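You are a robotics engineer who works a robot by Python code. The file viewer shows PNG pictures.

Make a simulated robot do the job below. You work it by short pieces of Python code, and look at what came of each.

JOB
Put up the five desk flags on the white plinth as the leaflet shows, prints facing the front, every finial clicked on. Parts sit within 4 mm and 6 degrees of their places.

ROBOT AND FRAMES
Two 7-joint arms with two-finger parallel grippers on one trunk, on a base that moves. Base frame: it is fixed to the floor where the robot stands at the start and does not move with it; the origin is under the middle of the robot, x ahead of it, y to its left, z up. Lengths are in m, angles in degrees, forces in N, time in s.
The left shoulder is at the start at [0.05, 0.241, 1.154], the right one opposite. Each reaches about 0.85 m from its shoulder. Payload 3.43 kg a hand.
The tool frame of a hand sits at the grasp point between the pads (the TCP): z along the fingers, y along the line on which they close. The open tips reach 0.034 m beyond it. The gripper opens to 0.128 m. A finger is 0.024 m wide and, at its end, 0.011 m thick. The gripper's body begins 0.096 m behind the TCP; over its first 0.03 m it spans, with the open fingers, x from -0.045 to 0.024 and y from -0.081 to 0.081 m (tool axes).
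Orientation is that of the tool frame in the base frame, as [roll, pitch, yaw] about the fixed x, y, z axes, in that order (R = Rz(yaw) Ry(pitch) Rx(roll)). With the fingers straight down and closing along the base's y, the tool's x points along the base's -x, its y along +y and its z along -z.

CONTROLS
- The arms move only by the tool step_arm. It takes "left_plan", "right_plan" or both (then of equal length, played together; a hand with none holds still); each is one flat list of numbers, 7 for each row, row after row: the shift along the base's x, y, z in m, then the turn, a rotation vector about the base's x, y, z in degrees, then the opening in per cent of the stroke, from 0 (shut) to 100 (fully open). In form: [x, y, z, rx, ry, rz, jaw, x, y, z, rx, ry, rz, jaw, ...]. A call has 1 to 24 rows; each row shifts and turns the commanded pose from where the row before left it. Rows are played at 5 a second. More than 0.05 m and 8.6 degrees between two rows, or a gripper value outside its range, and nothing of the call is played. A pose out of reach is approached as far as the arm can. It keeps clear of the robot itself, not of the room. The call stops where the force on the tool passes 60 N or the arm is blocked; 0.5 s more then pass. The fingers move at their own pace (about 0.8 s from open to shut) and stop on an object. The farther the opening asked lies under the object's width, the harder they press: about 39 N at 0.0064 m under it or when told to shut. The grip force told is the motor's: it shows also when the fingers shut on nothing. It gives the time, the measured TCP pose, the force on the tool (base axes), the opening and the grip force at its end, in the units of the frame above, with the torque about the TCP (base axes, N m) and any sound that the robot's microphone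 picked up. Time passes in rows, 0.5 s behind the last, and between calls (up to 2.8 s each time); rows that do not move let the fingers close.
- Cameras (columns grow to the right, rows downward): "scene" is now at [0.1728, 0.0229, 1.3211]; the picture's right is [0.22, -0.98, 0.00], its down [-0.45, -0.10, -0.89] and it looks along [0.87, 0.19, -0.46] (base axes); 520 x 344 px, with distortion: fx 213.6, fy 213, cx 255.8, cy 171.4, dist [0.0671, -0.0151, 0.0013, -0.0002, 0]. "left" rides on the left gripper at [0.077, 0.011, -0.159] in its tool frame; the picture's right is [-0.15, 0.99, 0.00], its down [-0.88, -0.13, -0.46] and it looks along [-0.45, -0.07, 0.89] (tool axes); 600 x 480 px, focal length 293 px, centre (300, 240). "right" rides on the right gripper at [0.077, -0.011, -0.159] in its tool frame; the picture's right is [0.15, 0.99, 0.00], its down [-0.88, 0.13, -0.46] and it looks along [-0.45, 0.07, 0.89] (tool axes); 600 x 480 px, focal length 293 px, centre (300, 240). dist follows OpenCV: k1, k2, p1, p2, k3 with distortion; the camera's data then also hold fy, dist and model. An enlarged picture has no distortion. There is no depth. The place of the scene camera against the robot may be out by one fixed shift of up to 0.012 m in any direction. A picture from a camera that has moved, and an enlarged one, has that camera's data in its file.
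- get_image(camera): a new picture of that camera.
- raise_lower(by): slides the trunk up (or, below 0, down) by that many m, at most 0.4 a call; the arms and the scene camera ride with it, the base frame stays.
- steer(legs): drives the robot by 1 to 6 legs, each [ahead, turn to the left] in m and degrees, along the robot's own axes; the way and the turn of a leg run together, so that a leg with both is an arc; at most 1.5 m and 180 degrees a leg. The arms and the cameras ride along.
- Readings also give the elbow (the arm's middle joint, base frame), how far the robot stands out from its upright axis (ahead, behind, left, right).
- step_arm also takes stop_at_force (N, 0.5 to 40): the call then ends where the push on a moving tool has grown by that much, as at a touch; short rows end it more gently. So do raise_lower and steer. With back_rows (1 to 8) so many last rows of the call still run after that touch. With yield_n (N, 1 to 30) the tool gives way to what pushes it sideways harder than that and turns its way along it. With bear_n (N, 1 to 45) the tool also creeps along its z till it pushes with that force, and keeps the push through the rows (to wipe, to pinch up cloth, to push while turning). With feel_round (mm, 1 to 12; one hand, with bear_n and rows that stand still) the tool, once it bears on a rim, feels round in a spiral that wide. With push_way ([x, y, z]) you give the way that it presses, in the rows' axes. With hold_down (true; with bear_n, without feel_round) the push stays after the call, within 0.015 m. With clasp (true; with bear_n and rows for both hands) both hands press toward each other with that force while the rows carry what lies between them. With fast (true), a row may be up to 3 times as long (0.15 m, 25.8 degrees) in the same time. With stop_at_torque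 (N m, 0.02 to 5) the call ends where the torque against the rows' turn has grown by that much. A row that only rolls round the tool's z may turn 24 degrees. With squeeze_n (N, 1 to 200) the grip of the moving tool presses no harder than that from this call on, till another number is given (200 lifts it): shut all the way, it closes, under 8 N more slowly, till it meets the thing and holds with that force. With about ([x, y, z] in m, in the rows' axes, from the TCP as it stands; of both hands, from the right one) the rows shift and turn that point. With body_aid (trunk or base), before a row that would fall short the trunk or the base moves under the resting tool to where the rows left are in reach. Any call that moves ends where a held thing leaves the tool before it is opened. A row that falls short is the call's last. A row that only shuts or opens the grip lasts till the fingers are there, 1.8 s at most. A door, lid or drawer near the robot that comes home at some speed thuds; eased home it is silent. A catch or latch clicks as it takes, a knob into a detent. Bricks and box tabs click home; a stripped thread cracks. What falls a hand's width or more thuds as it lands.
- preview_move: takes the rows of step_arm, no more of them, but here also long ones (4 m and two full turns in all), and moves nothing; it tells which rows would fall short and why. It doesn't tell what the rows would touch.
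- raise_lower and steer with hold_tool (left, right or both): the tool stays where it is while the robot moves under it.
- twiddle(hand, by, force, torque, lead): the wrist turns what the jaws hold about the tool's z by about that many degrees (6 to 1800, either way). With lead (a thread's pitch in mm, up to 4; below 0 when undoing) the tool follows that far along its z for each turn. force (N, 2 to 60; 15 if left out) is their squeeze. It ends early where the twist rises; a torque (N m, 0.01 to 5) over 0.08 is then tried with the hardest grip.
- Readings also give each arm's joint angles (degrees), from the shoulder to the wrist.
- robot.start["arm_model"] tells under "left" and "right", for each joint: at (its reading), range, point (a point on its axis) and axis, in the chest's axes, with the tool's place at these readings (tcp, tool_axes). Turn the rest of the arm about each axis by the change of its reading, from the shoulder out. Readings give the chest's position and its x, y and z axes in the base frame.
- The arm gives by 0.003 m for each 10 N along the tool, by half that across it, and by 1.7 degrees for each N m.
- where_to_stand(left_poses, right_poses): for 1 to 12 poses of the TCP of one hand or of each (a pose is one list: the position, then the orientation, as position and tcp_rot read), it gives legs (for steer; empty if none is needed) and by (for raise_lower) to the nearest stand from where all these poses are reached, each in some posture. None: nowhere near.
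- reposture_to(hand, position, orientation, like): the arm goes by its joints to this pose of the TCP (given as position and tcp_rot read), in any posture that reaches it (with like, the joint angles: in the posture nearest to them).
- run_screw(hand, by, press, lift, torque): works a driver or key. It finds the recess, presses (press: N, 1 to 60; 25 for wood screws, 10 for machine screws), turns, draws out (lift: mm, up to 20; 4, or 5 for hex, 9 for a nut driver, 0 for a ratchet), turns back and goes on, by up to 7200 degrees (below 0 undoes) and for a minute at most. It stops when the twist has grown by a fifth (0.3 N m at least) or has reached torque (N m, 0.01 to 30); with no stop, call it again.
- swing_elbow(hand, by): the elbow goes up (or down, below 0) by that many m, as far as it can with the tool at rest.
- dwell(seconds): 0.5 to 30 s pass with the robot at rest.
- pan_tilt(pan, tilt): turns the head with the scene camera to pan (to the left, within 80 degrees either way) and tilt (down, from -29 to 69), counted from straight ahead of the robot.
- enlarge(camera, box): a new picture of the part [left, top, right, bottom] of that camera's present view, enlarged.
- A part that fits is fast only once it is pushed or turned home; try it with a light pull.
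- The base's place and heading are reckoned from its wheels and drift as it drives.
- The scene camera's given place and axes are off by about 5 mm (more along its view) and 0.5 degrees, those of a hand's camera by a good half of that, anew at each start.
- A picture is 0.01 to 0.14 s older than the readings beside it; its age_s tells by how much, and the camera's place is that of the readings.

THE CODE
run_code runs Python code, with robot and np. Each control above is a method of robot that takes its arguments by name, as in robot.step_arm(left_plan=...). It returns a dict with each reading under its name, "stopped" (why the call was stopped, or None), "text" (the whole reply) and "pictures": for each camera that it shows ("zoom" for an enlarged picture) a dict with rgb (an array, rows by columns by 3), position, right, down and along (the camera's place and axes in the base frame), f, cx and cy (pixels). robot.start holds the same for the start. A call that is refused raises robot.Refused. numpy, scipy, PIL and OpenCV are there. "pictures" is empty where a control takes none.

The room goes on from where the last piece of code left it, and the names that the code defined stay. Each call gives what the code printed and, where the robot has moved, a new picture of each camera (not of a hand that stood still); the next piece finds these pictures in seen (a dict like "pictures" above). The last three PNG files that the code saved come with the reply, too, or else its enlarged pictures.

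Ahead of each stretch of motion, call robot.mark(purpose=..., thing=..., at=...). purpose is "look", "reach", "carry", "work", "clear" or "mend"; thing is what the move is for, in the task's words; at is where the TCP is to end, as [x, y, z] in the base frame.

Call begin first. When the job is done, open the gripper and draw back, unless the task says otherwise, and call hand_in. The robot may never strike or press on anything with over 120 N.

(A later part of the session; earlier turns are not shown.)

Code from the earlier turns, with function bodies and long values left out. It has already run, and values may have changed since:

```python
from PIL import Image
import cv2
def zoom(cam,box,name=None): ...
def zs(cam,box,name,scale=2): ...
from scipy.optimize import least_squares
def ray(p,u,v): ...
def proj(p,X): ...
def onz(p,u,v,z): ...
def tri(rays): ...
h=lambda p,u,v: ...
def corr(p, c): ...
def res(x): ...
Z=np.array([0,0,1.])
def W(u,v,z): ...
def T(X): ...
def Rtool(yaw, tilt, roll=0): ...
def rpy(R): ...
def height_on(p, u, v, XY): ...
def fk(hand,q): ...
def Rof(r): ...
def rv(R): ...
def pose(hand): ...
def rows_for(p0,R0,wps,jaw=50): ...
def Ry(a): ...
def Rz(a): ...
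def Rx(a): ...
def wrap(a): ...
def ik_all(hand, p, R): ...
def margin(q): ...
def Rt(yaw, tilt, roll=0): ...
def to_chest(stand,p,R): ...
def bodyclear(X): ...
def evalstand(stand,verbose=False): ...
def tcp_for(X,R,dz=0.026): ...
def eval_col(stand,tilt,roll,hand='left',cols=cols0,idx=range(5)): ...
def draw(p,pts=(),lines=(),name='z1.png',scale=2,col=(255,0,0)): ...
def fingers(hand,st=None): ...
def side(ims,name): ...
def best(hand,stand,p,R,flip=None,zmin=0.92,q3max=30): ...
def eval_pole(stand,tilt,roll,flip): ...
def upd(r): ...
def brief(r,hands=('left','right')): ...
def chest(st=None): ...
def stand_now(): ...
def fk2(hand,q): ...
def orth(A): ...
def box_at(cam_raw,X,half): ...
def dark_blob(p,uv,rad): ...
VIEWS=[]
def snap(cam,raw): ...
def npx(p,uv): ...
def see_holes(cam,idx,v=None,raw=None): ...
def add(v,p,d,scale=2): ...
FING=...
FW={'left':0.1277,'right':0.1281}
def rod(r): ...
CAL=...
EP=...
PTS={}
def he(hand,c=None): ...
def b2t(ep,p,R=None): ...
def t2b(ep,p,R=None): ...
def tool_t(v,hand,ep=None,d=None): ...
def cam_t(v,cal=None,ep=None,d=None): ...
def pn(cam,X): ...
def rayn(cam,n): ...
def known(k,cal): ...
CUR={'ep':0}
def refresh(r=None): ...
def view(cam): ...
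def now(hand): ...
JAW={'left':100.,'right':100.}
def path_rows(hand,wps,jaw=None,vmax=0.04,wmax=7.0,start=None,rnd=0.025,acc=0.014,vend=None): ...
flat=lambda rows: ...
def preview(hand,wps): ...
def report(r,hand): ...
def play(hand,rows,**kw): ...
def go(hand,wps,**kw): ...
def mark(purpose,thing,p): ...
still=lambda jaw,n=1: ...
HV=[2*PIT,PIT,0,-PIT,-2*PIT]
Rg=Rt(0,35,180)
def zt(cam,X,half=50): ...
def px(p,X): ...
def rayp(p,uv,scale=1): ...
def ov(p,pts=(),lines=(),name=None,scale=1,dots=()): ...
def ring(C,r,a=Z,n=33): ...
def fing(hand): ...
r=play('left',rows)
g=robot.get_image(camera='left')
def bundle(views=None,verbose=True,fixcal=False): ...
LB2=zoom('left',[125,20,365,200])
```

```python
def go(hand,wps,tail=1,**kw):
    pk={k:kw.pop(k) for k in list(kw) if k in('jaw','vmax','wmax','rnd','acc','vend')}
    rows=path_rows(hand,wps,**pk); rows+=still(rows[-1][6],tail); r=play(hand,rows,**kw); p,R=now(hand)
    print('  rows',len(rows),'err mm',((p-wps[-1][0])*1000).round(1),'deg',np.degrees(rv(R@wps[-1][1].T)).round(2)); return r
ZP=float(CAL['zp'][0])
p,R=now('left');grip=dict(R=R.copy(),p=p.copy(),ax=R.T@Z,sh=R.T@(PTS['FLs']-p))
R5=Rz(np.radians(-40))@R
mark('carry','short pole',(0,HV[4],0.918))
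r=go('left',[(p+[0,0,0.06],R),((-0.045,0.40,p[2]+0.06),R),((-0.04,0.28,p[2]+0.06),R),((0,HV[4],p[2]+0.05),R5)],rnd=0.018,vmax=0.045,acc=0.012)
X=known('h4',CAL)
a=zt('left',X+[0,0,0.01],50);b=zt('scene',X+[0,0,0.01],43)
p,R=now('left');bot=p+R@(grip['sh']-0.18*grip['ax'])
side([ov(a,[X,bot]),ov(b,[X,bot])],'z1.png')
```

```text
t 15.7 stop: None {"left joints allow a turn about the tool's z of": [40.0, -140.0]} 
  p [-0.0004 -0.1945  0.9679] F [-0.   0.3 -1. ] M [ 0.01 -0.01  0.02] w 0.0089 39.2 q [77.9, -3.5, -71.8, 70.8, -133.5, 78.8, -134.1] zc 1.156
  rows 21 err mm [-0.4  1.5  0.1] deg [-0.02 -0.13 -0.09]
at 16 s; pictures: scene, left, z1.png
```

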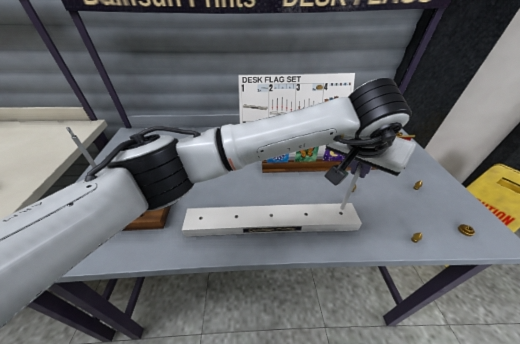

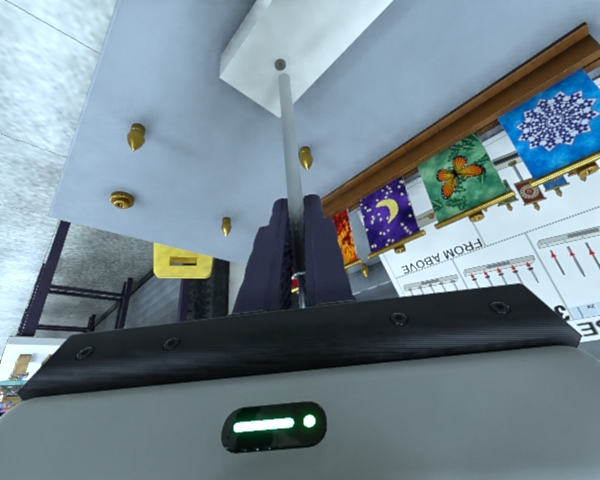

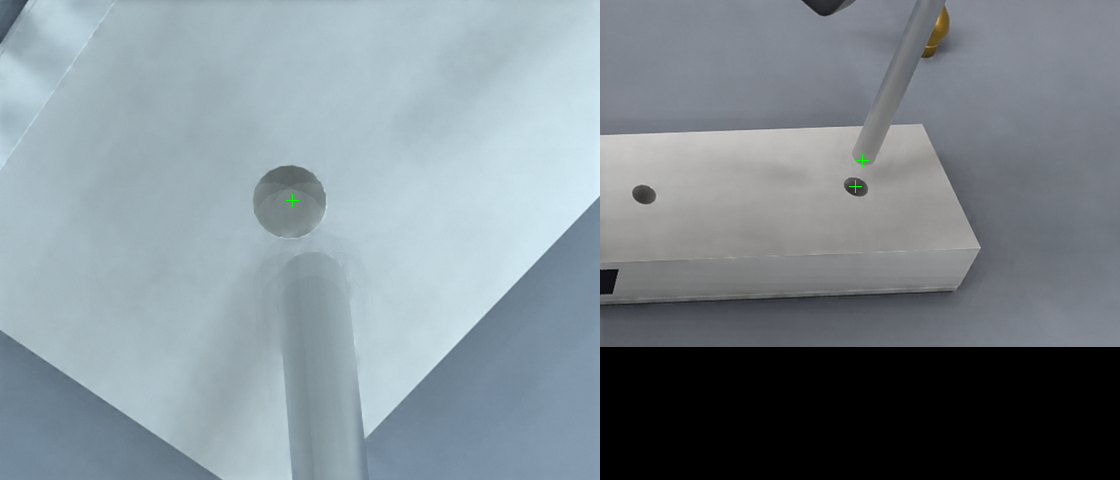

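```python
def crop(p,X,rad_m,size=500,enh=True):
    c=cam_t(p['v']);d=(np.array(X)-c[0])@c[1][:,2];r_=p['f']*rad_m/d;u,v=px(p,X);k=size/(2*r_)
    M=np.array([[k,0,-(u-r_)*k+0.5*k-0.5],[0,k,-(v-r_)*k+0.5*k-0.5]])
    im=cv2.warpAffine(p['rgb'],M,(size,size),flags=cv2.INTER_CUBIC,borderMode=cv2.BORDER_REPLICATE)
    if enh:
        lo,hi=np.percentile(im,0.5),np.percentile(im,99.5);im=np.clip((im.astype(float)-lo)*255/(hi-lo),0,255).astype(np.uint8)
    return dict(rgb=im,f=p['f']*k,cx=(p['cx']-(u-r_))*k,cy=(p['cy']-(v-r_))*k,v=p['v'])
def holes(cam,idx):
    v=view(cam)
    for i in idx:
        X=known('h%d'%i,CAL);p=zt(cam,X,50 if cam!='scene' else 43);uv=px(p,X);c=cam_t(v);d=(X-c[0])@c[1][:,2]
        b=dark_blob(p,uv,p['f']/d*0.012)
        if b and np.linalg.norm(b[0]-uv)*d/p['f']<0.005:
            v['obs']['h%d'%i]=npx(p,b[0]);print(cam,i,'off mm',((b[0]-uv)*d/p['f']*1000).round(2),'dia',np.round(np.array(b[2])*d/p['f']*1000,1))
        else: print(cam,i,'none')
holes('left',[4]);holes('scene',[0,2,3,4])
ca=crop(a,X+[0,0,0.016],0.017,600);cb=crop(b,X+[0,0,0.016],0.022,600)
side([ov(ca),ov(cb)],'z1.png')
```

```text
left 4 off mm [-0.78 -0.47] dia [ 8.9 10.3]
scene 0 off mm [-0.07 -0.11] dia [ 8.1 10.7]
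scene 2 off mm [ 0.07 -0.08] dia [ 8.5 10.3]
scene 3 off mm [0.11 0.  ] dia [ 8.1 10.6]
scene 4 off mm [0.11 0.04] dia [ 7.5 10.8]
at 16 s; pictures: z1.png
```

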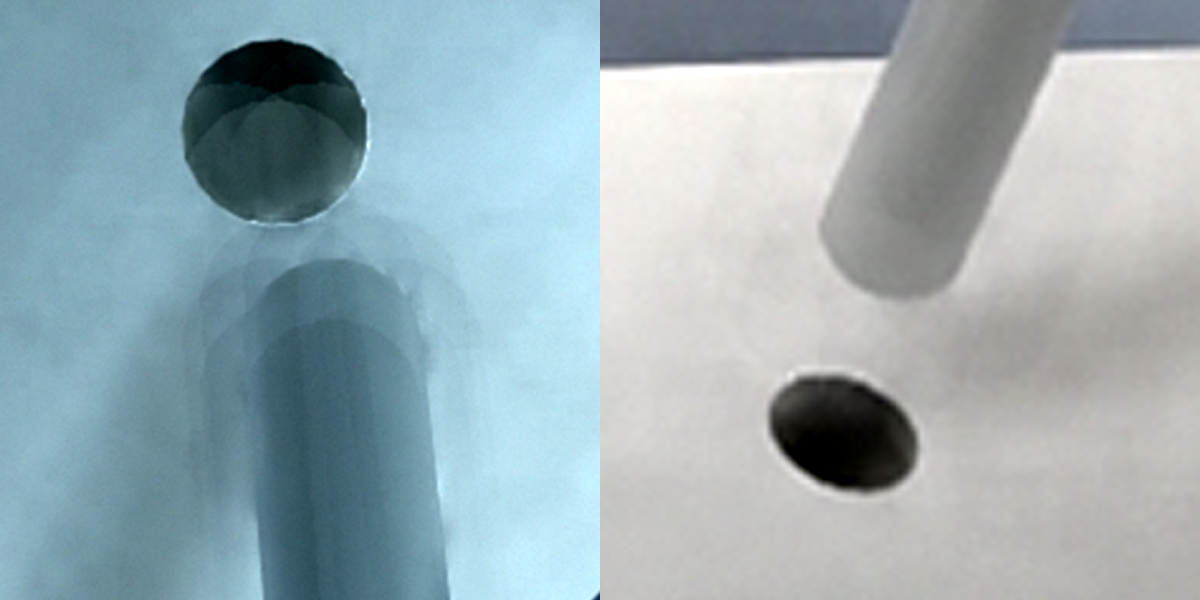

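```python
from scipy.ndimage import map_coordinates, gaussian_filter, distance_transform_edt
def sil_points(p,C,ax,prof,open_top=False,step=4):
    """silhouette of a solid of revolution -> list of (z,r-index,angle) samples with image normals"""
    cam=cam_t(p['v']);e1=np.cross([0,1.,0],ax);e1/=np.linalg.norm(e1);e2=np.cross(ax,e1)
    prof=np.array(prof);ang=np.linspace(0,2*np.pi,96,endpoint=False);cs=np.cos(ang)[:,None]*e1+np.sin(ang)[:,None]*e2
    rings=[px(p,C+z*ax+r*cs) for z,r in prof];Hh,Wd=p['rgb'].shape[:2];S=3
    m=np.zeros((Hh*S,Wd*S),np.uint8);cand=[]
    for i in range(len(prof)-1):
        P2=np.vstack([rings[i],rings[i+1]]).astype(np.float32);idx=cv2.convexHull(P2,returnPoints=False)[:,0]
        cv2.fillConvexPoly(m,np.round((P2[idx]*S-0.5)*16).astype(np.int32),1,shift=4);cen=P2.mean(0)
        for j,k in zip(idx,np.roll(idx,-1)):
            if open_top and i==len(prof)-2 and j>=96 and k>=96: continue
            d=P2[k]-P2[j];L=np.linalg.norm(d)
            if L<1e-6:continue
            n=np.array([d[1],-d[0]])/L
            if n@(P2[j]-cen)<0:n=-n
            nn=max(1,int(L/step));wt=min(1,L/step)
            for t in (np.arange(nn)+.5)/nn: cand.append((i+j//96,ang[j%96],i+k//96,ang[k%96],t,n[0],n[1],wt,*(P2[j]+t*d)))
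    cand=np.array(cand);q=(cand[:,8:10]+1.0*cand[:,5:7])*S
    ok=(q[:,0]>6*S)&(q[:,0]<(Wd-6)*S)&(q[:,1]>6*S)&(q[:,1]<(Hh-6)*S);cand=cand[ok];q=q[ok].astype(int)
    return cand[m[q[:,1],q[:,0]]==0]
def sil_3d(cand,C,ax,prof):
    e1=np.cross([0,1.,0],ax);e1/=np.linalg.norm(e1);e2=np.cross(ax,e1);prof=np.array(prof)
    def pt(i,a): i=i.astype(int);return C+prof[i,0:1]*ax+prof[i,1:2]*(np.cos(a)[:,None]*e1+np.sin(a)[:,None]*e2)
    return pt(cand[:,0],cand[:,1])*(1-cand[:,4:5])+pt(cand[:,2],cand[:,3])*cand[:,4:5]
def chan(p,kind):
    im=p['rgb'].astype(float)
    if kind=='gold': g=((im[...,0]+im[...,1])/2-im[...,2])/(im.mean(2)+25)*100; return gaussian_filter(g,0.8)[...,None]
    return gaussian_filter(im,(0.8,0.8,0))
def edge_find(g,uv,n,rng,signed,thr):
    ts=np.arange(-rng,rng+.01,0.5);xy=uv[:,None,:]+ts[None,:,None]*n[:,None,:]-0.5
    pr=np.stack([map_coordinates(g[...,c],[xy[...,1],xy[...,0]],order=1,mode='nearest') for c in range(g.shape[2])],-1)
    d=np.gradient(pr,0.5,axis=1); s=signed*d.mean(-1) if signed else np.linalg.norm(d,axis=-1)/np.sqrt(g.shape[2])
    k=(s*np.exp(-0.5*(ts/(rng*0.9))**2)).argmax(1);kk=np.clip(k,1,len(ts)-2);i=np.arange(len(k))
    a,b,c=s[i,kk-1],s[i,kk],s[i,kk+1];den=a-2*b+c;dd=np.where(den<-1e-9,0.5*(a-c)/np.minimum(den,-1e-9),0)
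    return ts[kk]+0.5*np.clip(dd,-1,1),(b>thr)&(k>0)&(k<len(ts)-1)
def fit_sil(pics,model,x0,sig,kind='any',rngs=(0.003,0.0015,0.0007,0.0005),thr=1.5,open_top=False,keep=None,signed=None):
    x0=np.array(x0,float);x=x0.copy();sig=np.array(sig,float);gs=[chan(p,kind) for p in pics]
    sg=(-1 if kind=='gold' else 0) if signed is None else signed
    for rg in rngs:
        data=[]
        for p,g in zip(pics,gs):
            C,ax,prof=model(x);c=cam_t(p['v']);mm=p['f']/((C-c[0])@c[1][:,2]);cand=sil_points(p,C,ax,prof,open_top)
            if keep is not None and len(cand): cand=cand[keep(p,sil_3d(cand,C,ax,prof),cand[:,8:10])]
            if not len(cand): continue
            t,ok=edge_find(g,cand[:,8:10],cand[:,5:7],max(2.5,rg*mm),sg,thr);cand=cand[ok]
            data.append((p,c,cand,cand[:,8:10]+t[ok,None]*cand[:,5:7],mm))
        def f(y):
            C,ax,prof=model(y);r=[(y-x0)/sig]
            for p,c,cand,tg,mm in data:
                e=((pn(c,sil_3d(cand,C,ax,prof))*p['f']+[p['cx'],p['cy']]-tg)*cand[:,5:7]).sum(1)/(mm*max(rg*0.2,0.00012))
                r.append(np.sign(e)*np.sqrt(np.log1p(e*e)*cand[:,7]))
            return np.concatenate(r)
        x=least_squares(f,x,x_scale=np.minimum(sig,0.001),max_nfev=30).x
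    C,ax,prof=model(x);info=[]
    for p,c,cand,tg,mm in data:
        X3=sil_3d(cand,C,ax,prof);e=((px(p,X3)-tg)*cand[:,5:7]).sum(1)/mm*1000;p['dots']=X3;info.append((len(e),round(float(np.median(np.abs(e))),2) if len(e) else None))
    return x,info
c=zt('right',X+[0,0,0.05],70)
side([ov(c,[X,bot])],'z1.png')
```

```text
at 16 s; pictures: z1.png
```

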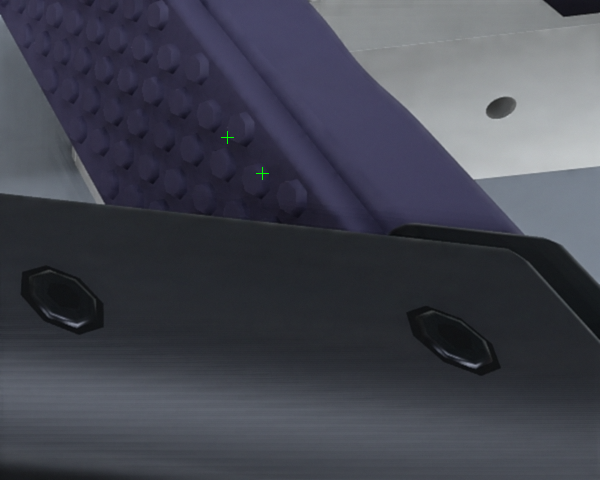

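```python
def anchor(v,sig=3):
    ks=[k for k in v['obs'] if known(k,CAL) is not None or k in PTS]
    if not ks: return
    def f(d):
        c=cam_t(v,d=d);return np.concatenate([d[:3]/(0.0003*sig),d[3:]/np.radians(0.03*sig)]+[(pn(c,known(k,CAL) if known(k,CAL) is not None else PTS[k])-v['obs'][k])/0.0002 for k in ks])
    v['d']=least_squares(f,np.zeros(6),x_scale=0.001).x
anchor(view('left'));anchor(view('scene'),1);print(view('left')['d'])
p,R=now('left');ax=R@grip['ax'];bot=p+R@(grip['sh']-0.18*grip['ax']);print('ax',ax,'bot-X',bot-X)
def mp(x): return bot+x[:3],ax,[(0,x[3]),(x[5],x[4]),(0.04,x[4])]
x,info=fit_sil([a,b],mp,[0,0,0,0.004,0.0049,0.003],[0.002,0.002,0.003,0.001,0.0005,0.001],open_top=True,rngs=(0.002,0.001,0.0006,0.0005),signed=1)
print(x,info,'bot-X',bot+x[:3]-X)
ca=crop(a,X+[0,0,0.02],0.02,600);cb=crop(b,X+[0,0,0.02],0.025,600)
side([ov(ca,[X],dots=a['dots']),ov(cb,[X],dots=b['dots'])],'z1.png')
```

```text
[ 0.0007  0.0002  0.0002  0.0001 -0.0004  0.    ]
ax [-0.0027  0.0002  1.    ] bot-X [-0.0002  0.0029  0.0204]
[ 0.0021 -0.0016 -0.002   0.0037  0.005   0.0021] [(173, 0.04), (123, 0.09)] bot-X [0.0019 0.0013 0.0184]
at 16 s; pictures: z1.png
```

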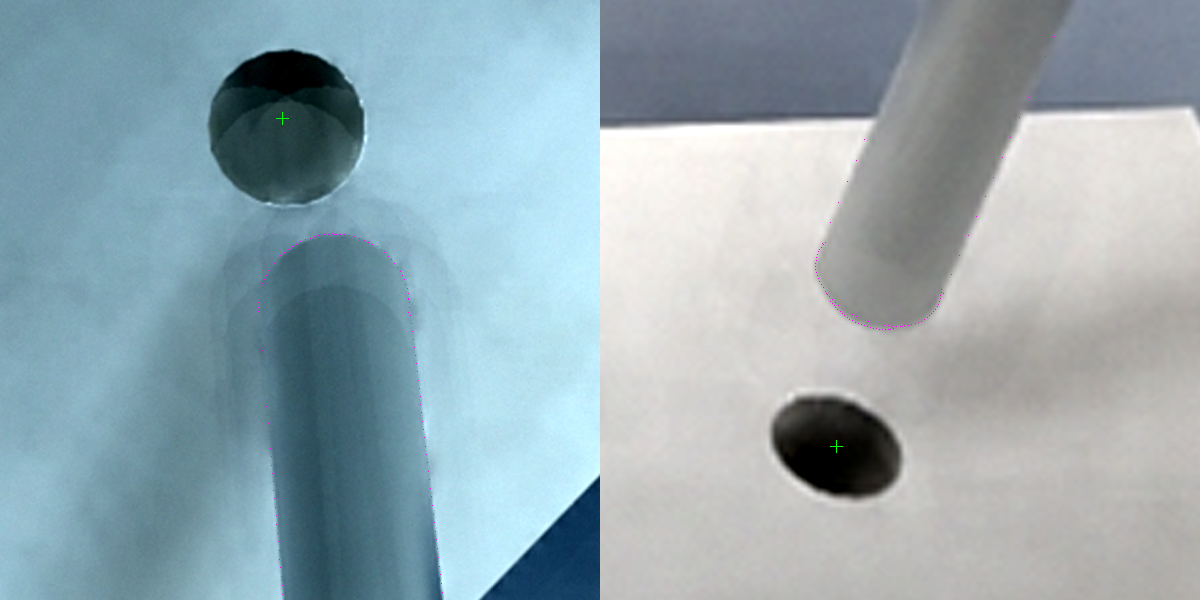

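```python
def holes(cam,idx,r0=0.0053,keep=None):
    v=view(cam);out=[]
    for i in idx:
        X=known('h%d'%i,CAL);p=zt(cam,X,50 if cam!='scene' else 43)
        x,info=fit_sil([p],lambda x:(X+[x[0],x[1],0],Z,[(0,x[2]),(0.00002,x[2])]),[0,0,r0],[0.003,0.003,0.0004],signed=1,rngs=(0.003,0.0015,0.0007,0.0005),keep=keep)
        print(cam,'h%d'%i,(x*1000).round(2),info);out.append(p)
        if info and info[0][0]>25 and info[0][1]<0.15: v['obs']['h%d'%i]=pn(cam_t(v),X+[x[0],x[1],0])
    return out
a,=holes('left',[4]);b=holes('scene',[0,2,3,4])[-1]
anchor(view('left'));anchor(view('scene'),1);print(view('left')['d'],view('scene')['d'])
p,R=now('left');ax=R@grip['ax'];bot=p+R@(grip['sh']-0.18*grip['ax']);print('ax',ax,'bot-X',bot-X)
def mp(x): return bot+x[:3],ax,[(0,x[3]),(0.03,x[3])]
for pics in([a],[b],[a,b]):
    x,info=fit_sil(pics,mp,[0,0,0,0.005],[0.002,0.002,0.0001 if len(pics)==1 else 0.003,0.0003],open_top=True,rngs=(0.002,0.001,0.0006,0.0005),signed=1)
    print(x,info,'bot-X',bot+x[:3]-X)
ca=crop(a,X+[0,0,0.02],0.02,500);cb=crop(b,X+[0,0,0.02],0.025,500)
side([ov(ca,[X],[ring(X,0.0053)],dots=a['dots']),ov(cb,[X],[ring(X,0.0053)],dots=b['dots'])],'z1.png')
```

```text
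left h4 [ 0.67 -0.38  5.39] [(98, 0.02)]
scene h0 [ 0.11 -0.    5.31] [(98, 0.02)]
scene h2 [ 0.12 -0.05  5.33] [(98, 0.02)]
scene h3 [ 0.15 -0.05  5.31] [(98, 0.02)]
scene h4 [0.07 0.01 5.28] [(98, 0.02)]
[ 0.0002  0.0004 -0.0001  0.0002 -0.0001  0.    ] [-0.      0.     -0.0001 -0.0001  0.0001  0.0002]
ax [-0.0024  0.0001  1.    ] bot-X [-0.0008  0.0031  0.0201]
[0.0005 0.     0.     0.005 ] [(77, 0.05)] bot-X [-0.0003  0.0031  0.0201]
[ 0.0024 -0.0018  0.      0.005 ] [(66, 0.07)] bot-X [0.0017 0.0013 0.0201]
[ 0.002  -0.0015 -0.0032  0.005 ] [(74, 0.05), (20, 0.09)] bot-X [0.0012 0.0017 0.0168]
at 16 s; pictures: z1.png
```

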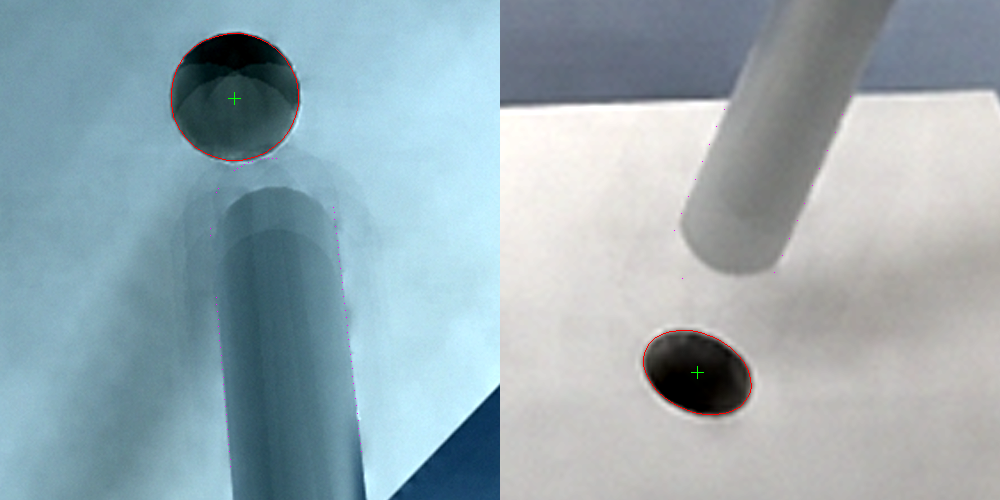

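```python
def mp(x): return bot+x[:3],ax,[(0,x[3]),(x[4],0.005),(0.03,0.005)]
for z0,h0 in((0.002,0.003),(0.001,0.005),(0.0035,0.0015)):
    x,info=fit_sil([a,b],mp,[0,0,z0,0.004,h0],[0.001,0.001,0.003,0.001,0.002],open_top=True,rngs=(0.0015,0.001,0.0006,0.0005),signed=1)
    print(x,info,'bot-X',bot+x[:3]-X)
ca=crop(a,X+[0,0,0.024],0.011,500);cb=crop(b,X+[0,0,0.024],0.013,500)
side([ov(ca,dots=a['dots']),ov(cb,dots=b['dots'])],'z1.png')
```

```text
[ 0.0016 -0.0011  0.0007  0.0047  0.0005] [(156, 0.04), (126, 0.12)] bot-X [0.0009 0.002  0.0208]
[ 0.0017 -0.0012  0.0008  0.0049  0.0003] [(130, 0.04), (126, 0.12)] bot-X [0.001  0.0019 0.0209]
[ 0.0017 -0.0012  0.0001  0.0042  0.001 ] [(153, 0.05), (126, 0.11)] bot-X [0.0009 0.002  0.0201]
at 16 s; pictures: z1.png
```

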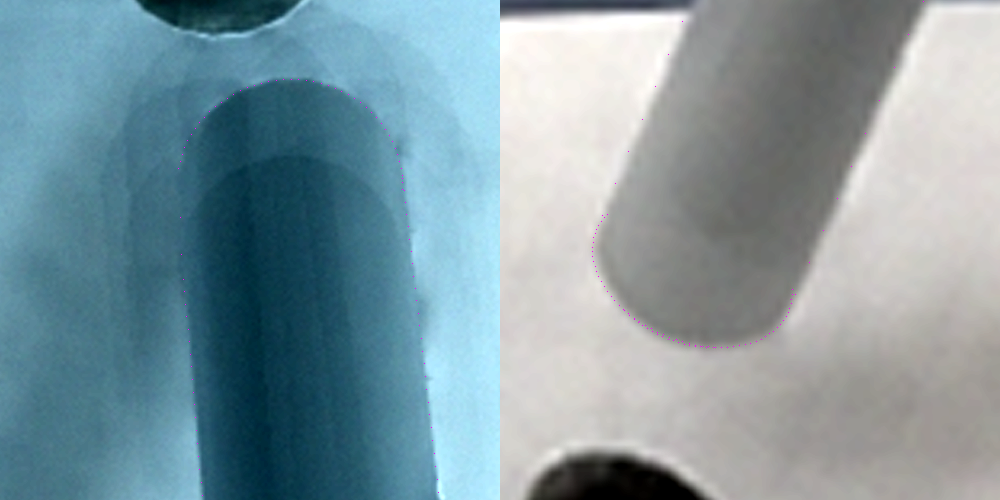

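```python
def rel(hand,steps,jaw=None,**kw):
    A=Rz(EP[CUR['ep']]['T'][2]);rows=[]
    for s in steps:
        s=list(s)+[0]*(6-len(s)) if len(s)<6 else list(s)
        rows.append(list(A@np.array(s[:3],float))+list(A@np.array(s[3:6],float))+[s[6] if len(s)>6 else (JAW[hand] if jaw is None else jaw)])
    return play(hand,rows,**kw)
p1,R1_=now('left');foot=R1_.T@(X+[0.0008,0.002,0.0201]-p1)
mark('work','short pole into the right end hole',p1+[-0.0008,-0.002,-0.05])
r=rel('left',[(-0.0008,-0.002,-0.005)]+[(0,0,-0.005)]*2+[(0,0,-0.003)]*3+[(0,0,-0.005)]*6,stop_at_force=5)
p,R=now('left');print('foot',p+R@foot-X)
a=zt('left',X+[0,0,0.005],50);b=zt('scene',X+[0,0,0.005],43)
side([ov(crop(a,X+[0,0,0.005],0.02,400),[X]),ov(crop(b,X+[0,0,0.005],0.025,400),[X])],'z1.png')
```

```text
t 18.9 stop: stopped in row 12 (left hand): the force on the tool changed by as much as was asked; the commanded pose now lies on the row's line, as far along as the tool got {"left joints allow a turn about the tool's z of": [50.0, -320.0], 'stopped in row 12 (left hand)': "the force on the tool changed by as much as was asked; the commanded pose now lies on the row's line, as far along as the tool got"} 
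  p [-0.0011 -0.1974  0.9173] F [ 1.5 -0.1  0.4] M [ 0.06 -0.19  0.  ] w 0.0089 39.6 q [73.9, -3.5, -75.7, 69.4, -136.3, 73.7, -132.5] zc 1.1559
foot [-0.     -0.0013 -0.0304]
at 19 s; pictures: scene, left, z1.png
```

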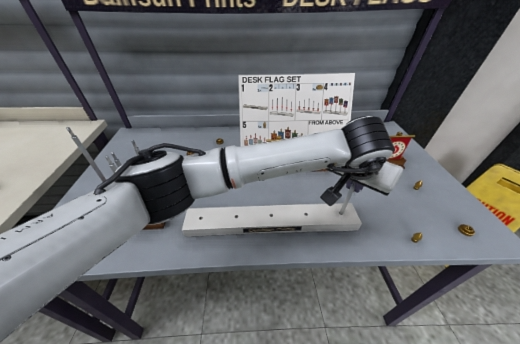

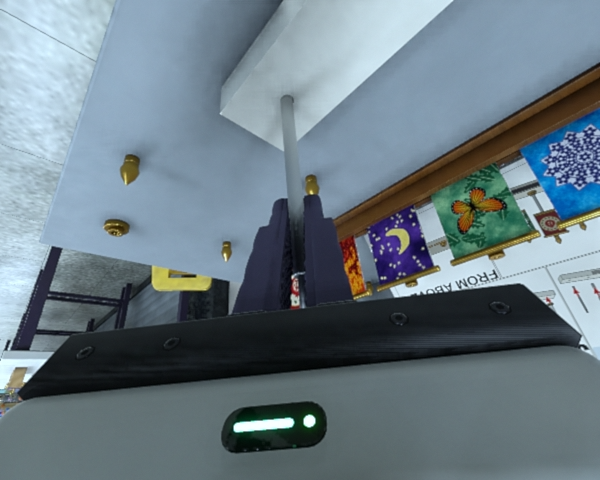

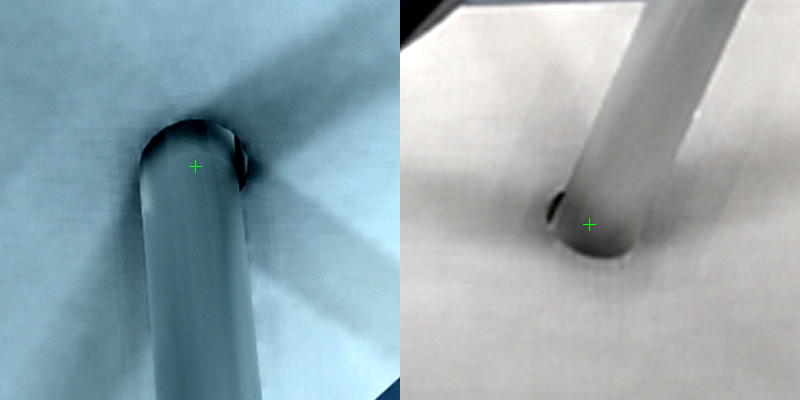

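```python
mark('work','press the short pole home',p+[0,0,-0.002])
r=rel('left',[(0.0004,0.0005,-0.002),(0,0,-0.002),(0,0,-0.002),(0,0,-0.002)],stop_at_force=15)
p,R=now('left');print('foot',p+R@foot-X);print(r['text'][:300])
sh=p+R@grip['sh']
a=zt('left',sh,50)
ov(crop(a,sh,0.02,400),[sh],name='z1.png')
```

```text
t 20.1 stop: None {"left joints allow a turn about the tool's z of": [50.0, -320.0]} 
  p [-0.0029 -0.1978  0.9176] F [ 1.2  1.2 11.1] M [ 0.18 -0.1  -0.04] w 0.0089 39.0 q [73.8, -3.5, -76.0, 69.7, -136.7, 73.5, -132.2] zc 1.1563
foot [-0.0008 -0.002  -0.0301]
t: 20.1
left_position: [0.7166, -0.123, 0.9166]
left_tcp_rot: [179.4, 35.6, 155.9]
left_ft_force: [0.8, 1.5, 11.1]
left_ft_torque: [0.2, -0.04, -0.04]
left_grip_width: 0.0089
left_finger_force: 39.0
left_joint angles: [73.8, -3.5, -76.0, 69.7, -136.7, 73.5, -132.2]
left_elbow: [0.4718, 0.203, 1.0728
at 20 s; pictures: scene, z1.png
```

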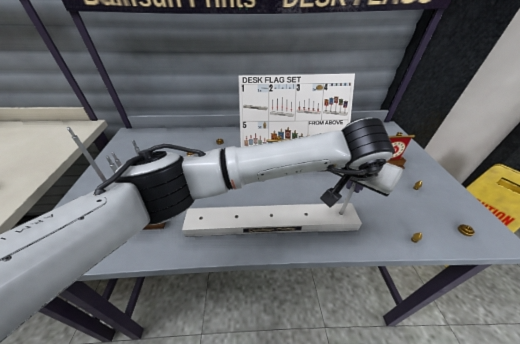

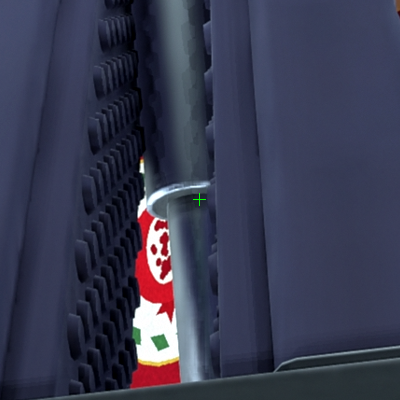

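```python
def trow(d,jaw,r=(0,0,0)):
    A=Rz(EP[CUR['ep']]['T'][2]);return [list(A@np.array(d,float))+list(A@np.array(r,float))+[jaw]]
ps=np.array([-0.0007,-0.1969,0.9175]);Rs=R5
mark('clear','short pole',ps-0.07*Rs[:,2])
r=play('left',trow((0,0,0.0078),0)+still(22,3)+path_rows('left',[(ps-0.075*Rs[:,2],Rs,22)],start=(ps,Rs),vmax=0.03,vend=0.02))
G={k:np.r_[PTS[k+'s'][:2],0.918] for k in('FL','FR','BL','BM','BR')}
mark('reach','middle pole',G['FR'])
r=go('left',[((-0.05,0.33,0.985),Rg,22),((-0.03,0.36,0.975),Rg),(G['FR']-0.02*Rg[:,2],Rg)],vmax=0.045,acc=0.02,rnd=0.02)
a=zt('left',PTS['FRs'],60);b=zt('scene',known('h4',CAL)+[0,0,0.09],60)
X=known('h4',CAL)
side([ov(a,[PTS['FRs'],PTS['FRt'],G['FR']],fing('left')),ov(b,[X,X+[0,0,0.15],X+[0,0,0.173]])],'z1.png')
```

```text
t 22.5 stop: None {"left joints allow a turn about the tool's z of": [50.0, -320.0]} 
  p [-0.0359 -0.1687  0.9789] F [-0.5  0.9  0.3] M [-0.02  0.02  0.01] w 0.0277 0.1 q [78.4, 1.7, -73.2, 84.4, -132.2, 84.0, -126.9] zc 1.156
t 26.0 stop: None {"left joints allow a turn about the tool's z of": [50.0, -280.0]} 
  p [0.0086 0.3598 0.9353] F [ 0.8 -0.9 -0.3] M [-0.01  0.   -0.02] w 0.0277 0.2 q [53.0, 89.3, -58.8, 128.8, -124.9, 67.5, -116.7] zc 1.1564
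  rows 17 err mm [ 1.7 -0.3  0.9] deg [-0.06 -0.05 -0.13]
at 26 s; pictures: scene, left, z1.png
```

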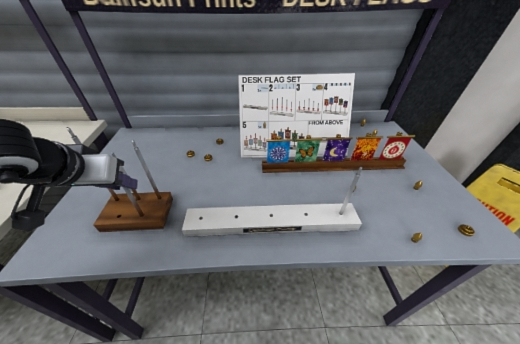

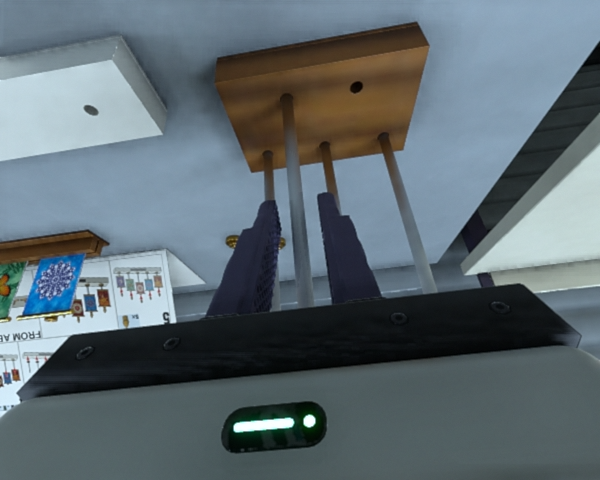

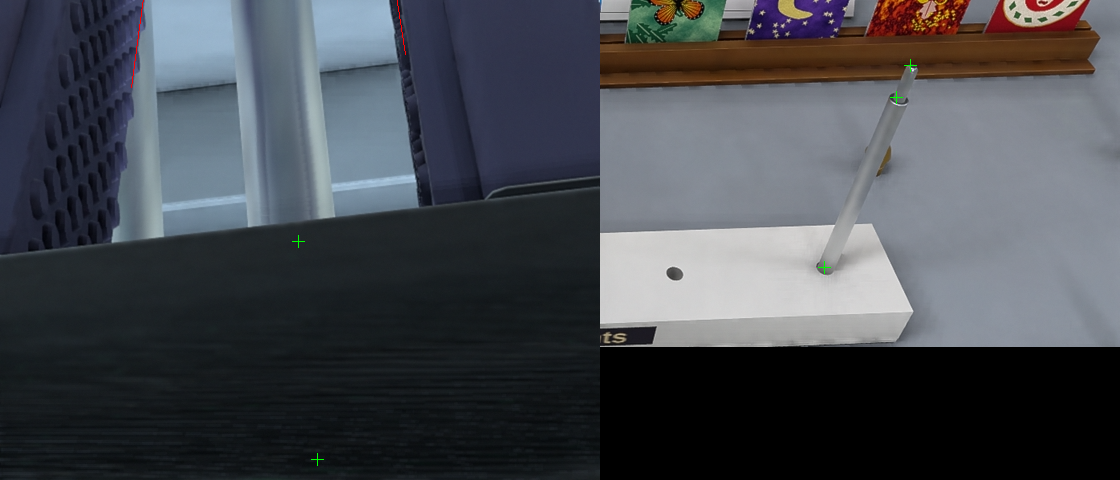

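```python
holes('left',[0]);anchor(view('left'),2);print(view('left')['d'])
def grip_pole(k):
    r=play('left',path_rows('left',[(G[k],Rg,22)],vmax=0.02,acc=0.01)+still(0,1))
    p,R=now('left');print('err',p-G[k])
    return dict(p=p,R=R,ax=R.T@Z,foot=R.T@(np.r_[p[0]+G[k][0]-p[0],p[1],ZP-0.030]-p))
grip=grip_pole('FR')
p,R=now('left');R4=Rz(np.radians(-30))@R
wps=[(p+[0,0,0.06],R),((-0.005,0.28,p[2]+0.06),R),((0,HV[3],p[2]+0.048),R4)]
print(preview('left',wps+[((0,HV[3],p[2]),R4)]))
```

```text
left h0 [ 0.23 -1.01  5.39] [(98, 0.02)]
[ 0.0001  0.0006 -0.0004  0.0004 -0.      0.    ]
t 27.7 stop: None {"left joints allow a turn about the tool's z of": [50.0, -290.0]} 
  p [0.0181 0.3611 0.9184] F [ 0.2 -0.1  0.7] M [ 0.04 -0.03  0.  ] w 0.0088 38.6 q [51.4, 87.4, -60.0, 126.4, -127.8, 66.1, -115.8] zc 1.1564
err [-0.0002  0.001   0.0004]
every row is in reach
at 28 s; pictures: scene, left, 138_zoom.png
```

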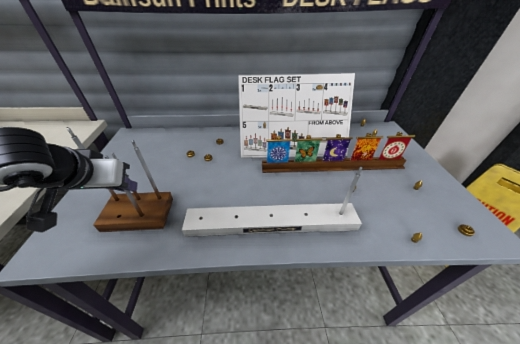

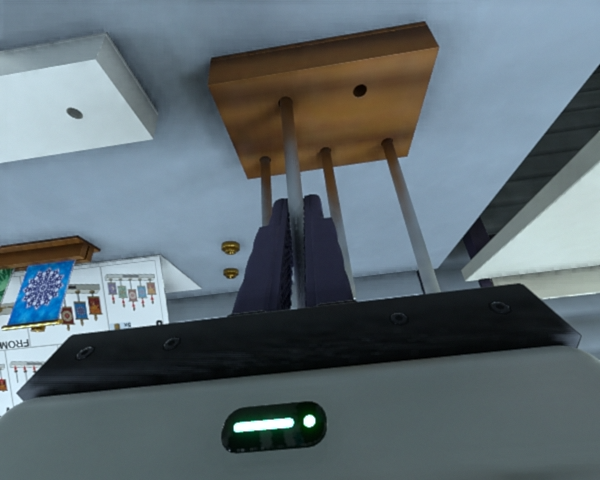

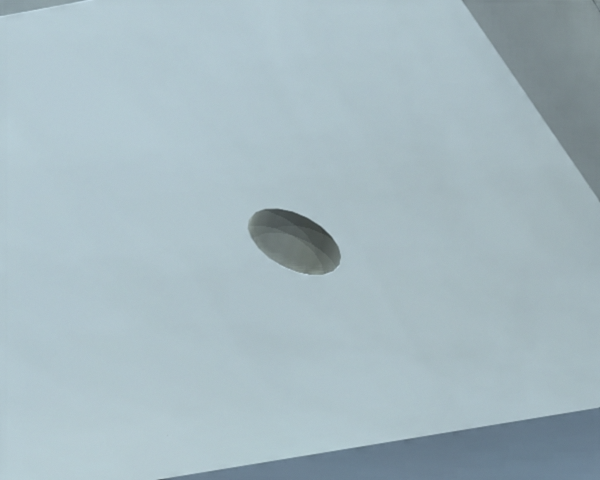

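```python
def measure_foot(i,cams=('left','scene')):
    X=known('h%d'%i,CAL);pics=[]
    for c in cams:
        pics.append(holes(c,[i])[0]);anchor(view(c),3 if c!='scene' else 2)
    p,R=now('left');ax=R@grip['ax'];bot=p+R@grip['foot'];print('ax',ax,'pred',bot-X)
    def mp(x): return bot+x[:3],ax,[(0,0.0042),(0.001,0.005),(0.03,0.005)]
    res_=[]
    for s in((0,0),(0.0015,-0.001),(-0.0015,0.001)):
        x,info=fit_sil(pics,lambda x:mp(x+np.r_[s,0]),[0,0,0],[0.003,0.003,0.0004],open_top=True,rngs=(0.002,0.001,0.0006,0.0005),signed=1,thr=2.5)
        x=x+np.r_[s,0];print('  ',bot+x-X,info);res_.append((sum(n for n,e in info),x,[q['dots'] for q in pics]))
    n,x,dots=max(res_,key=lambda t:t[0]);grip['foot']=R.T@(bot+x-p)
    side([ov(crop(q,X+[0,0,0.012],0.02,400),[X],[ring(X,0.0053),ring(bot+x+[0,0,0.001],0.005)],dots=d) for q,d in zip(pics,dots)],'z1.png')
    return bot+x-X
mark('carry','middle pole',(0,HV[3],0.918))
r=go('left',wps,rnd=0.018,vmax=0.045,acc=0.012)
d=measure_foot(3);print(d)
```

```text
t 31.3 stop: None {"left joints allow a turn about the tool's z of": [60.0, -310.0]} 
  p [-0.0005 -0.0993  0.967 ] F [ 0.2  0.4 -0.3] M [-0.   -0.01  0.02] w 0.0088 38.9 q [75.5, 10.8, -71.7, 91.6, -135.1, 88.2, -120.7] zc 1.1564
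  rows 17 err mm [-0.5 -1.3  0.6] deg [ 0.07  0.12 -0.41]
left h3 [ 0.41 -1.36  5.42] [(98, 0.02)]
scene h3 [ 0.1  -0.06  5.32] [(98, 0.03)]
ax [ 0.0022 -0.0019  1.    ] pred [-0.0007 -0.      0.0181]
   [-0.0006  0.0001  0.017 ] [(63, 0.08), (19, 0.44)]
   [ 0.0014 -0.0013  0.0188] [(116, 0.02), (125, 0.08)]
   [-0.0006  0.0001  0.017 ] [(61, 0.08), (19, 0.45)]
[ 0.0014 -0.0013  0.0188]
at 31 s; pictures: scene, left, z1.png
```

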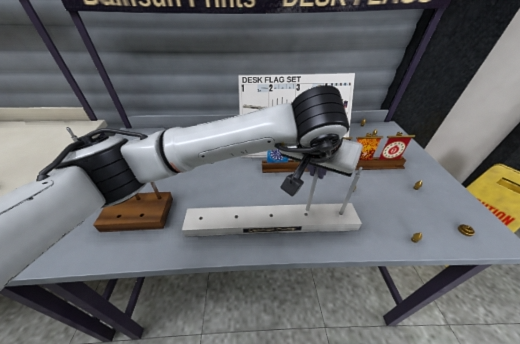

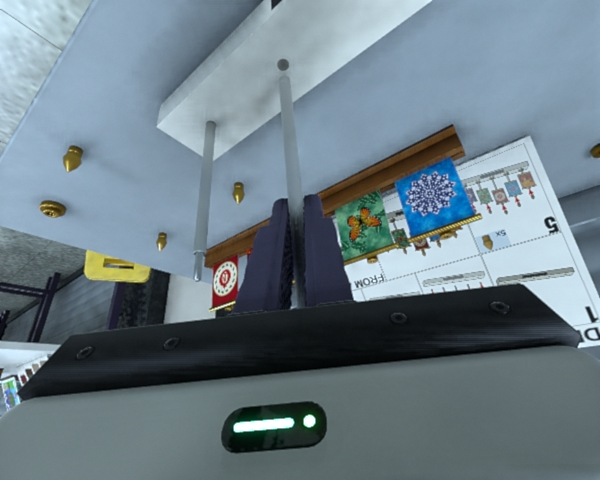

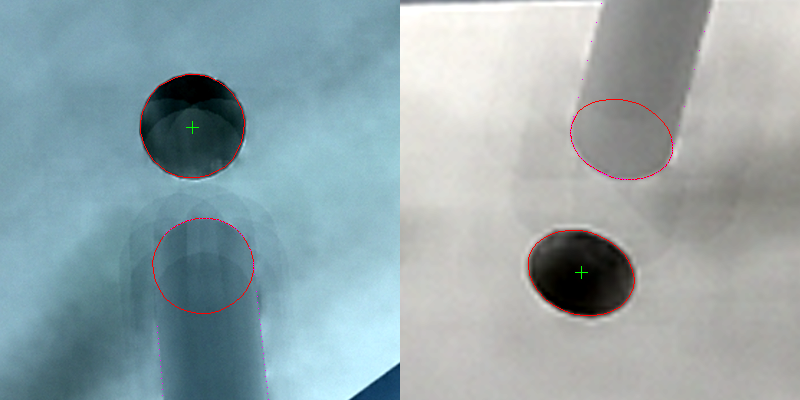

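```python
X=known('h3',CAL)
pics=[holes(c,[3])[0] for c in('left','scene','right')];anchor(view('right'),3)
p,R=now('left');ax=R@grip['ax'];bot=p+R@grip['foot']
x,info=fit_sil(pics,lambda x:(bot+x[:3],ax,[(0,0.0042),(0.001,0.005),(0.03,0.005)]),[0,0,0],[0.003,0.003,0.003],open_top=True,rngs=(0.003,0.002,0.001,0.0006,0.0005),signed=1,thr=2.5)
print(bot+x-X,info)
side([ov(crop(q,X+[0,0,0.012],0.025,400),[X],[ring(X,0.0053),ring(bot+x+[0,0,0.001],0.005)],dots=q['dots']) for q in pics],'z1.png')
```

```text
left h3 [0.  0.  5.4] [(98, 0.02)]
scene h3 [ 0.   -0.    5.32] [(98, 0.03)]
right h3 [0.49 0.8  5.3 ] [(98, 0.03)]
[ 0.0012 -0.0012  0.0191] [(121, 0.03), (125, 0.07), (135, 0.12)]
at 31 s; pictures: z1.png
```

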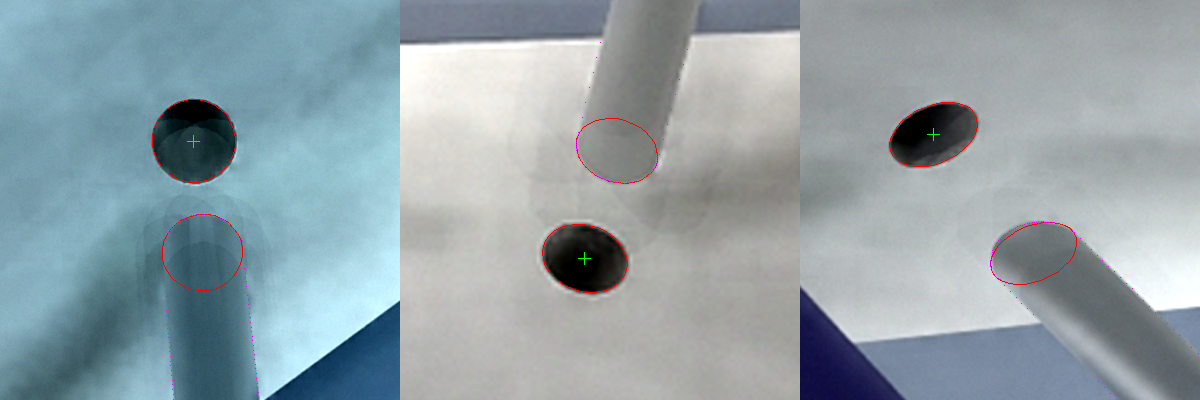

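```python
def insert_pole(i,d,name):
    X=known('h%d'%i,CAL);p1,R1_=now('left');foot=R1_.T@(X+d-p1)
    mark('work',name,p1-d+[0,0,-0.03])
    h1=(d[2]-0.004)/3
    r=rel('left',[(-d[0],-d[1],-h1)]+[(0,0,-h1)]*2+[(0,0,-0.003)]*3+[(0,0,-0.005)]*5+[(0,0,-0.003)]*3,stop_at_force=6)
    p,R=now('left');print('foot',p+R@foot-X);return p+R@foot-X
f=insert_pole(3,bot+x-X,'middle pole into the fourth hole')
```

```text
t 34.5 stop: stopped in row 14 (left hand): the force on the tool changed by as much as was asked; the commanded pose now lies on the row's line, as far along as the tool got {"left joints allow a turn about the tool's z of": [70.0, -310.0], 'stopped in row 14 (left hand)': "the force on the tool changed by as much as was asked; the commanded pose now lies on the row's line, as far along as the tool got"} 
  p [-0.0013 -0.0986  0.918 ] F [-0.8  0.7 -0.2] M [ 0.05  0.02 -0.01] w 0.0088 39.0 q [70.5, 11.4, -74.5, 91.1, -139.7, 84.0, -119.6] zc 1.1574
foot [ 0.0002 -0.0015 -0.0294]
at 35 s; pictures: scene, left
```

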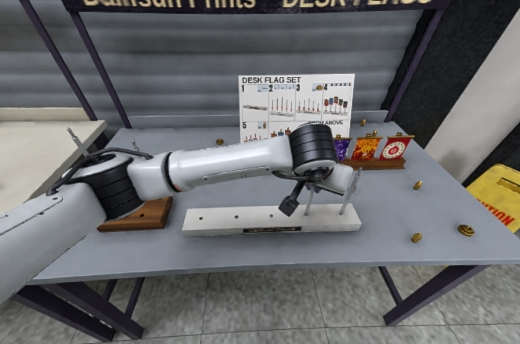

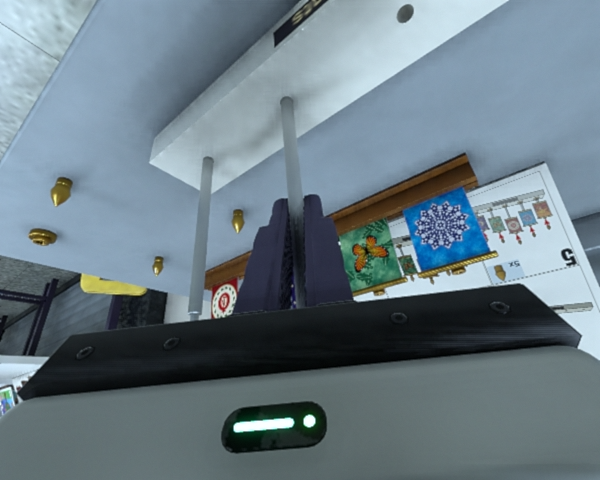

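```python
def release_and_next(name0,k,name,back=0.078):
    p,R=now('left');mark('clear',name0,p-back*R[:,2])
    r=play('left',still(22,3)+path_rows('left',[(p-back*R[:,2],R,22)],vmax=0.03,vend=0.025))
    mark('reach',name,G[k]);pre=G[k]-0.085*Rg[:,2]
    wps=[(pre+[-0.025,-0.03,0],Rg,22),(pre,Rg),(G[k],Rg)]
    print(preview('left',wps))
    r=go('left',wps,vmax=0.045,acc=0.025,rnd=0.025,vend=0.006)
    p,R=now('left');e=p-G[k]
    if r['stopped'] or abs(e[1])>0.002 or abs(e[0])>0.004: print('check');return None
    r=play('left',still(0,1));p,R=now('left')
    return dict(p=p,R=R,ax=R.T@Z,foot=R.T@(np.r_[G[k][0]+0.0015,p[1],ZP-0.0295]-p))
grip=release_and_next('middle pole','BL','long pole')
```

```text
t 36.9 stop: None {"left joints allow a turn about the tool's z of": [70.0, -310.0]} 
  p [-0.0399 -0.0737  0.9834] F [-0.5 -0.5 -0.3] M [-0.01 -0.01  0.  ] w 0.0279 0.0 q [75.6, 14.2, -70.8, 103.3, -133.6, 94.9, -115.0] zc 1.1574
every row is in reach
t 40.4 stop: None {"left joints allow a turn about the tool's z of": [30.0, -300.0]} 
  p [0.0769 0.448  0.9162] F [-1.9  0.7  0.2] M [-0.    0.03 -0.02] w 0.0279 0.0 q [49.5, 90.2, -58.6, 107.9, -116.6, 53.8, -136.1] zc 1.1581
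  rows 17 err mm [-1.  -1.6 -1.8] deg [ 0.18 -0.06  0.04]
t 41.2 stop: None {'left_mean force': [0.04, 0.09, -0.11], 'right_mean force': [-0.1, 0.09, 0.14], "left joints allow a turn about the tool's z of": [30.0, -300.0]} 
  p [0.077  0.4489 0.9162] F [ 0.1 -0.1  0.2] M [ 0.04 -0.01  0.02] w 0.0086 39.3 q [49.5, 90.2, -58.6, 107.9, -116.8, 53.9, -136.0] zc 1.1581
at 41 s; pictures: scene, left
```

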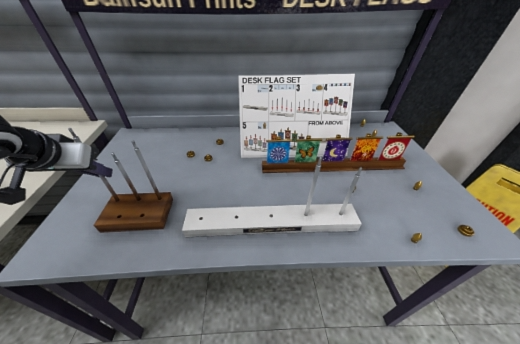

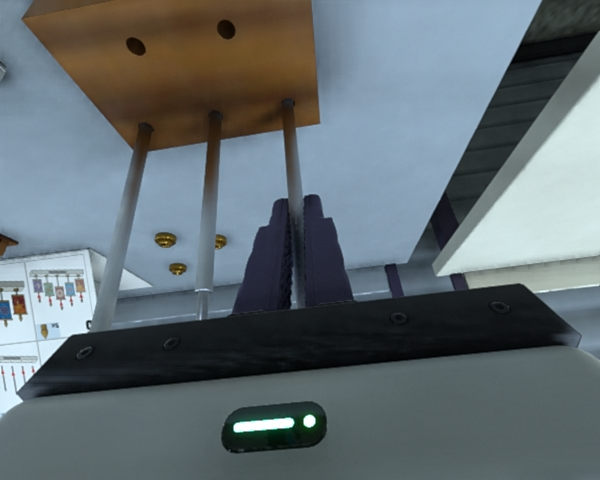

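```python
p,R=now('left');R3=Rz(np.radians(-15))@R
wps=[(p+[0,0,0.06],R),((0.015,0.43,p[2]+0.06),R),((0.005,0.30,p[2]+0.06),R),((0,HV[2],p[2]+0.048),R3)]
t=preview('left',wps+[((0,HV[2],p[2]),R3)]);print(t)
if 'every' in t:
    mark('carry','long pole',(0,HV[2],0.918))
    r=go('left',wps,rnd=0.018,vmax=0.045,acc=0.012)
    d=measure_foot(2,('left','scene','right'));print(d)
```

```text
every row is in reach
t 44.7 stop: None {"left joints allow a turn about the tool's z of": [80.0, -300.0]} 
  p [ 0.0025 -0.0015  0.9624] F [0.2 0.5 0.2] M [-0.04 -0.01 -0.01] w 0.0085 38.4 q [71.5, 22.3, -69.4, 106.0, -138.3, 98.2, -107.8] zc 1.1585
  rows 17 err mm [ 2.5 -1.5 -1.8] deg [-0.49  0.1  -0.13]
left h2 [0.09 0.34 5.38] [(98, 0.02)]
scene h2 [ 0.08 -0.08  5.31] [(98, 0.03)]
right h2 [0.36 1.63 5.32] [(98, 0.03)]
ax [0.0017 0.0087 1.    ] pred [ 0.0044 -0.0038  0.0167]
   [ 0.0046 -0.0028  0.0172] [(87, 0.06), (103, 0.15), (72, 0.09)]
   [ 0.0046 -0.0028  0.0172] [(88, 0.06), (103, 0.15), (72, 0.09)]
   [ 0.0046 -0.0028  0.0172] [(87, 0.06), (103, 0.15), (72, 0.09)]
[ 0.0046 -0.0028  0.0172]
at 45 s; pictures: scene, left, z1.png
```

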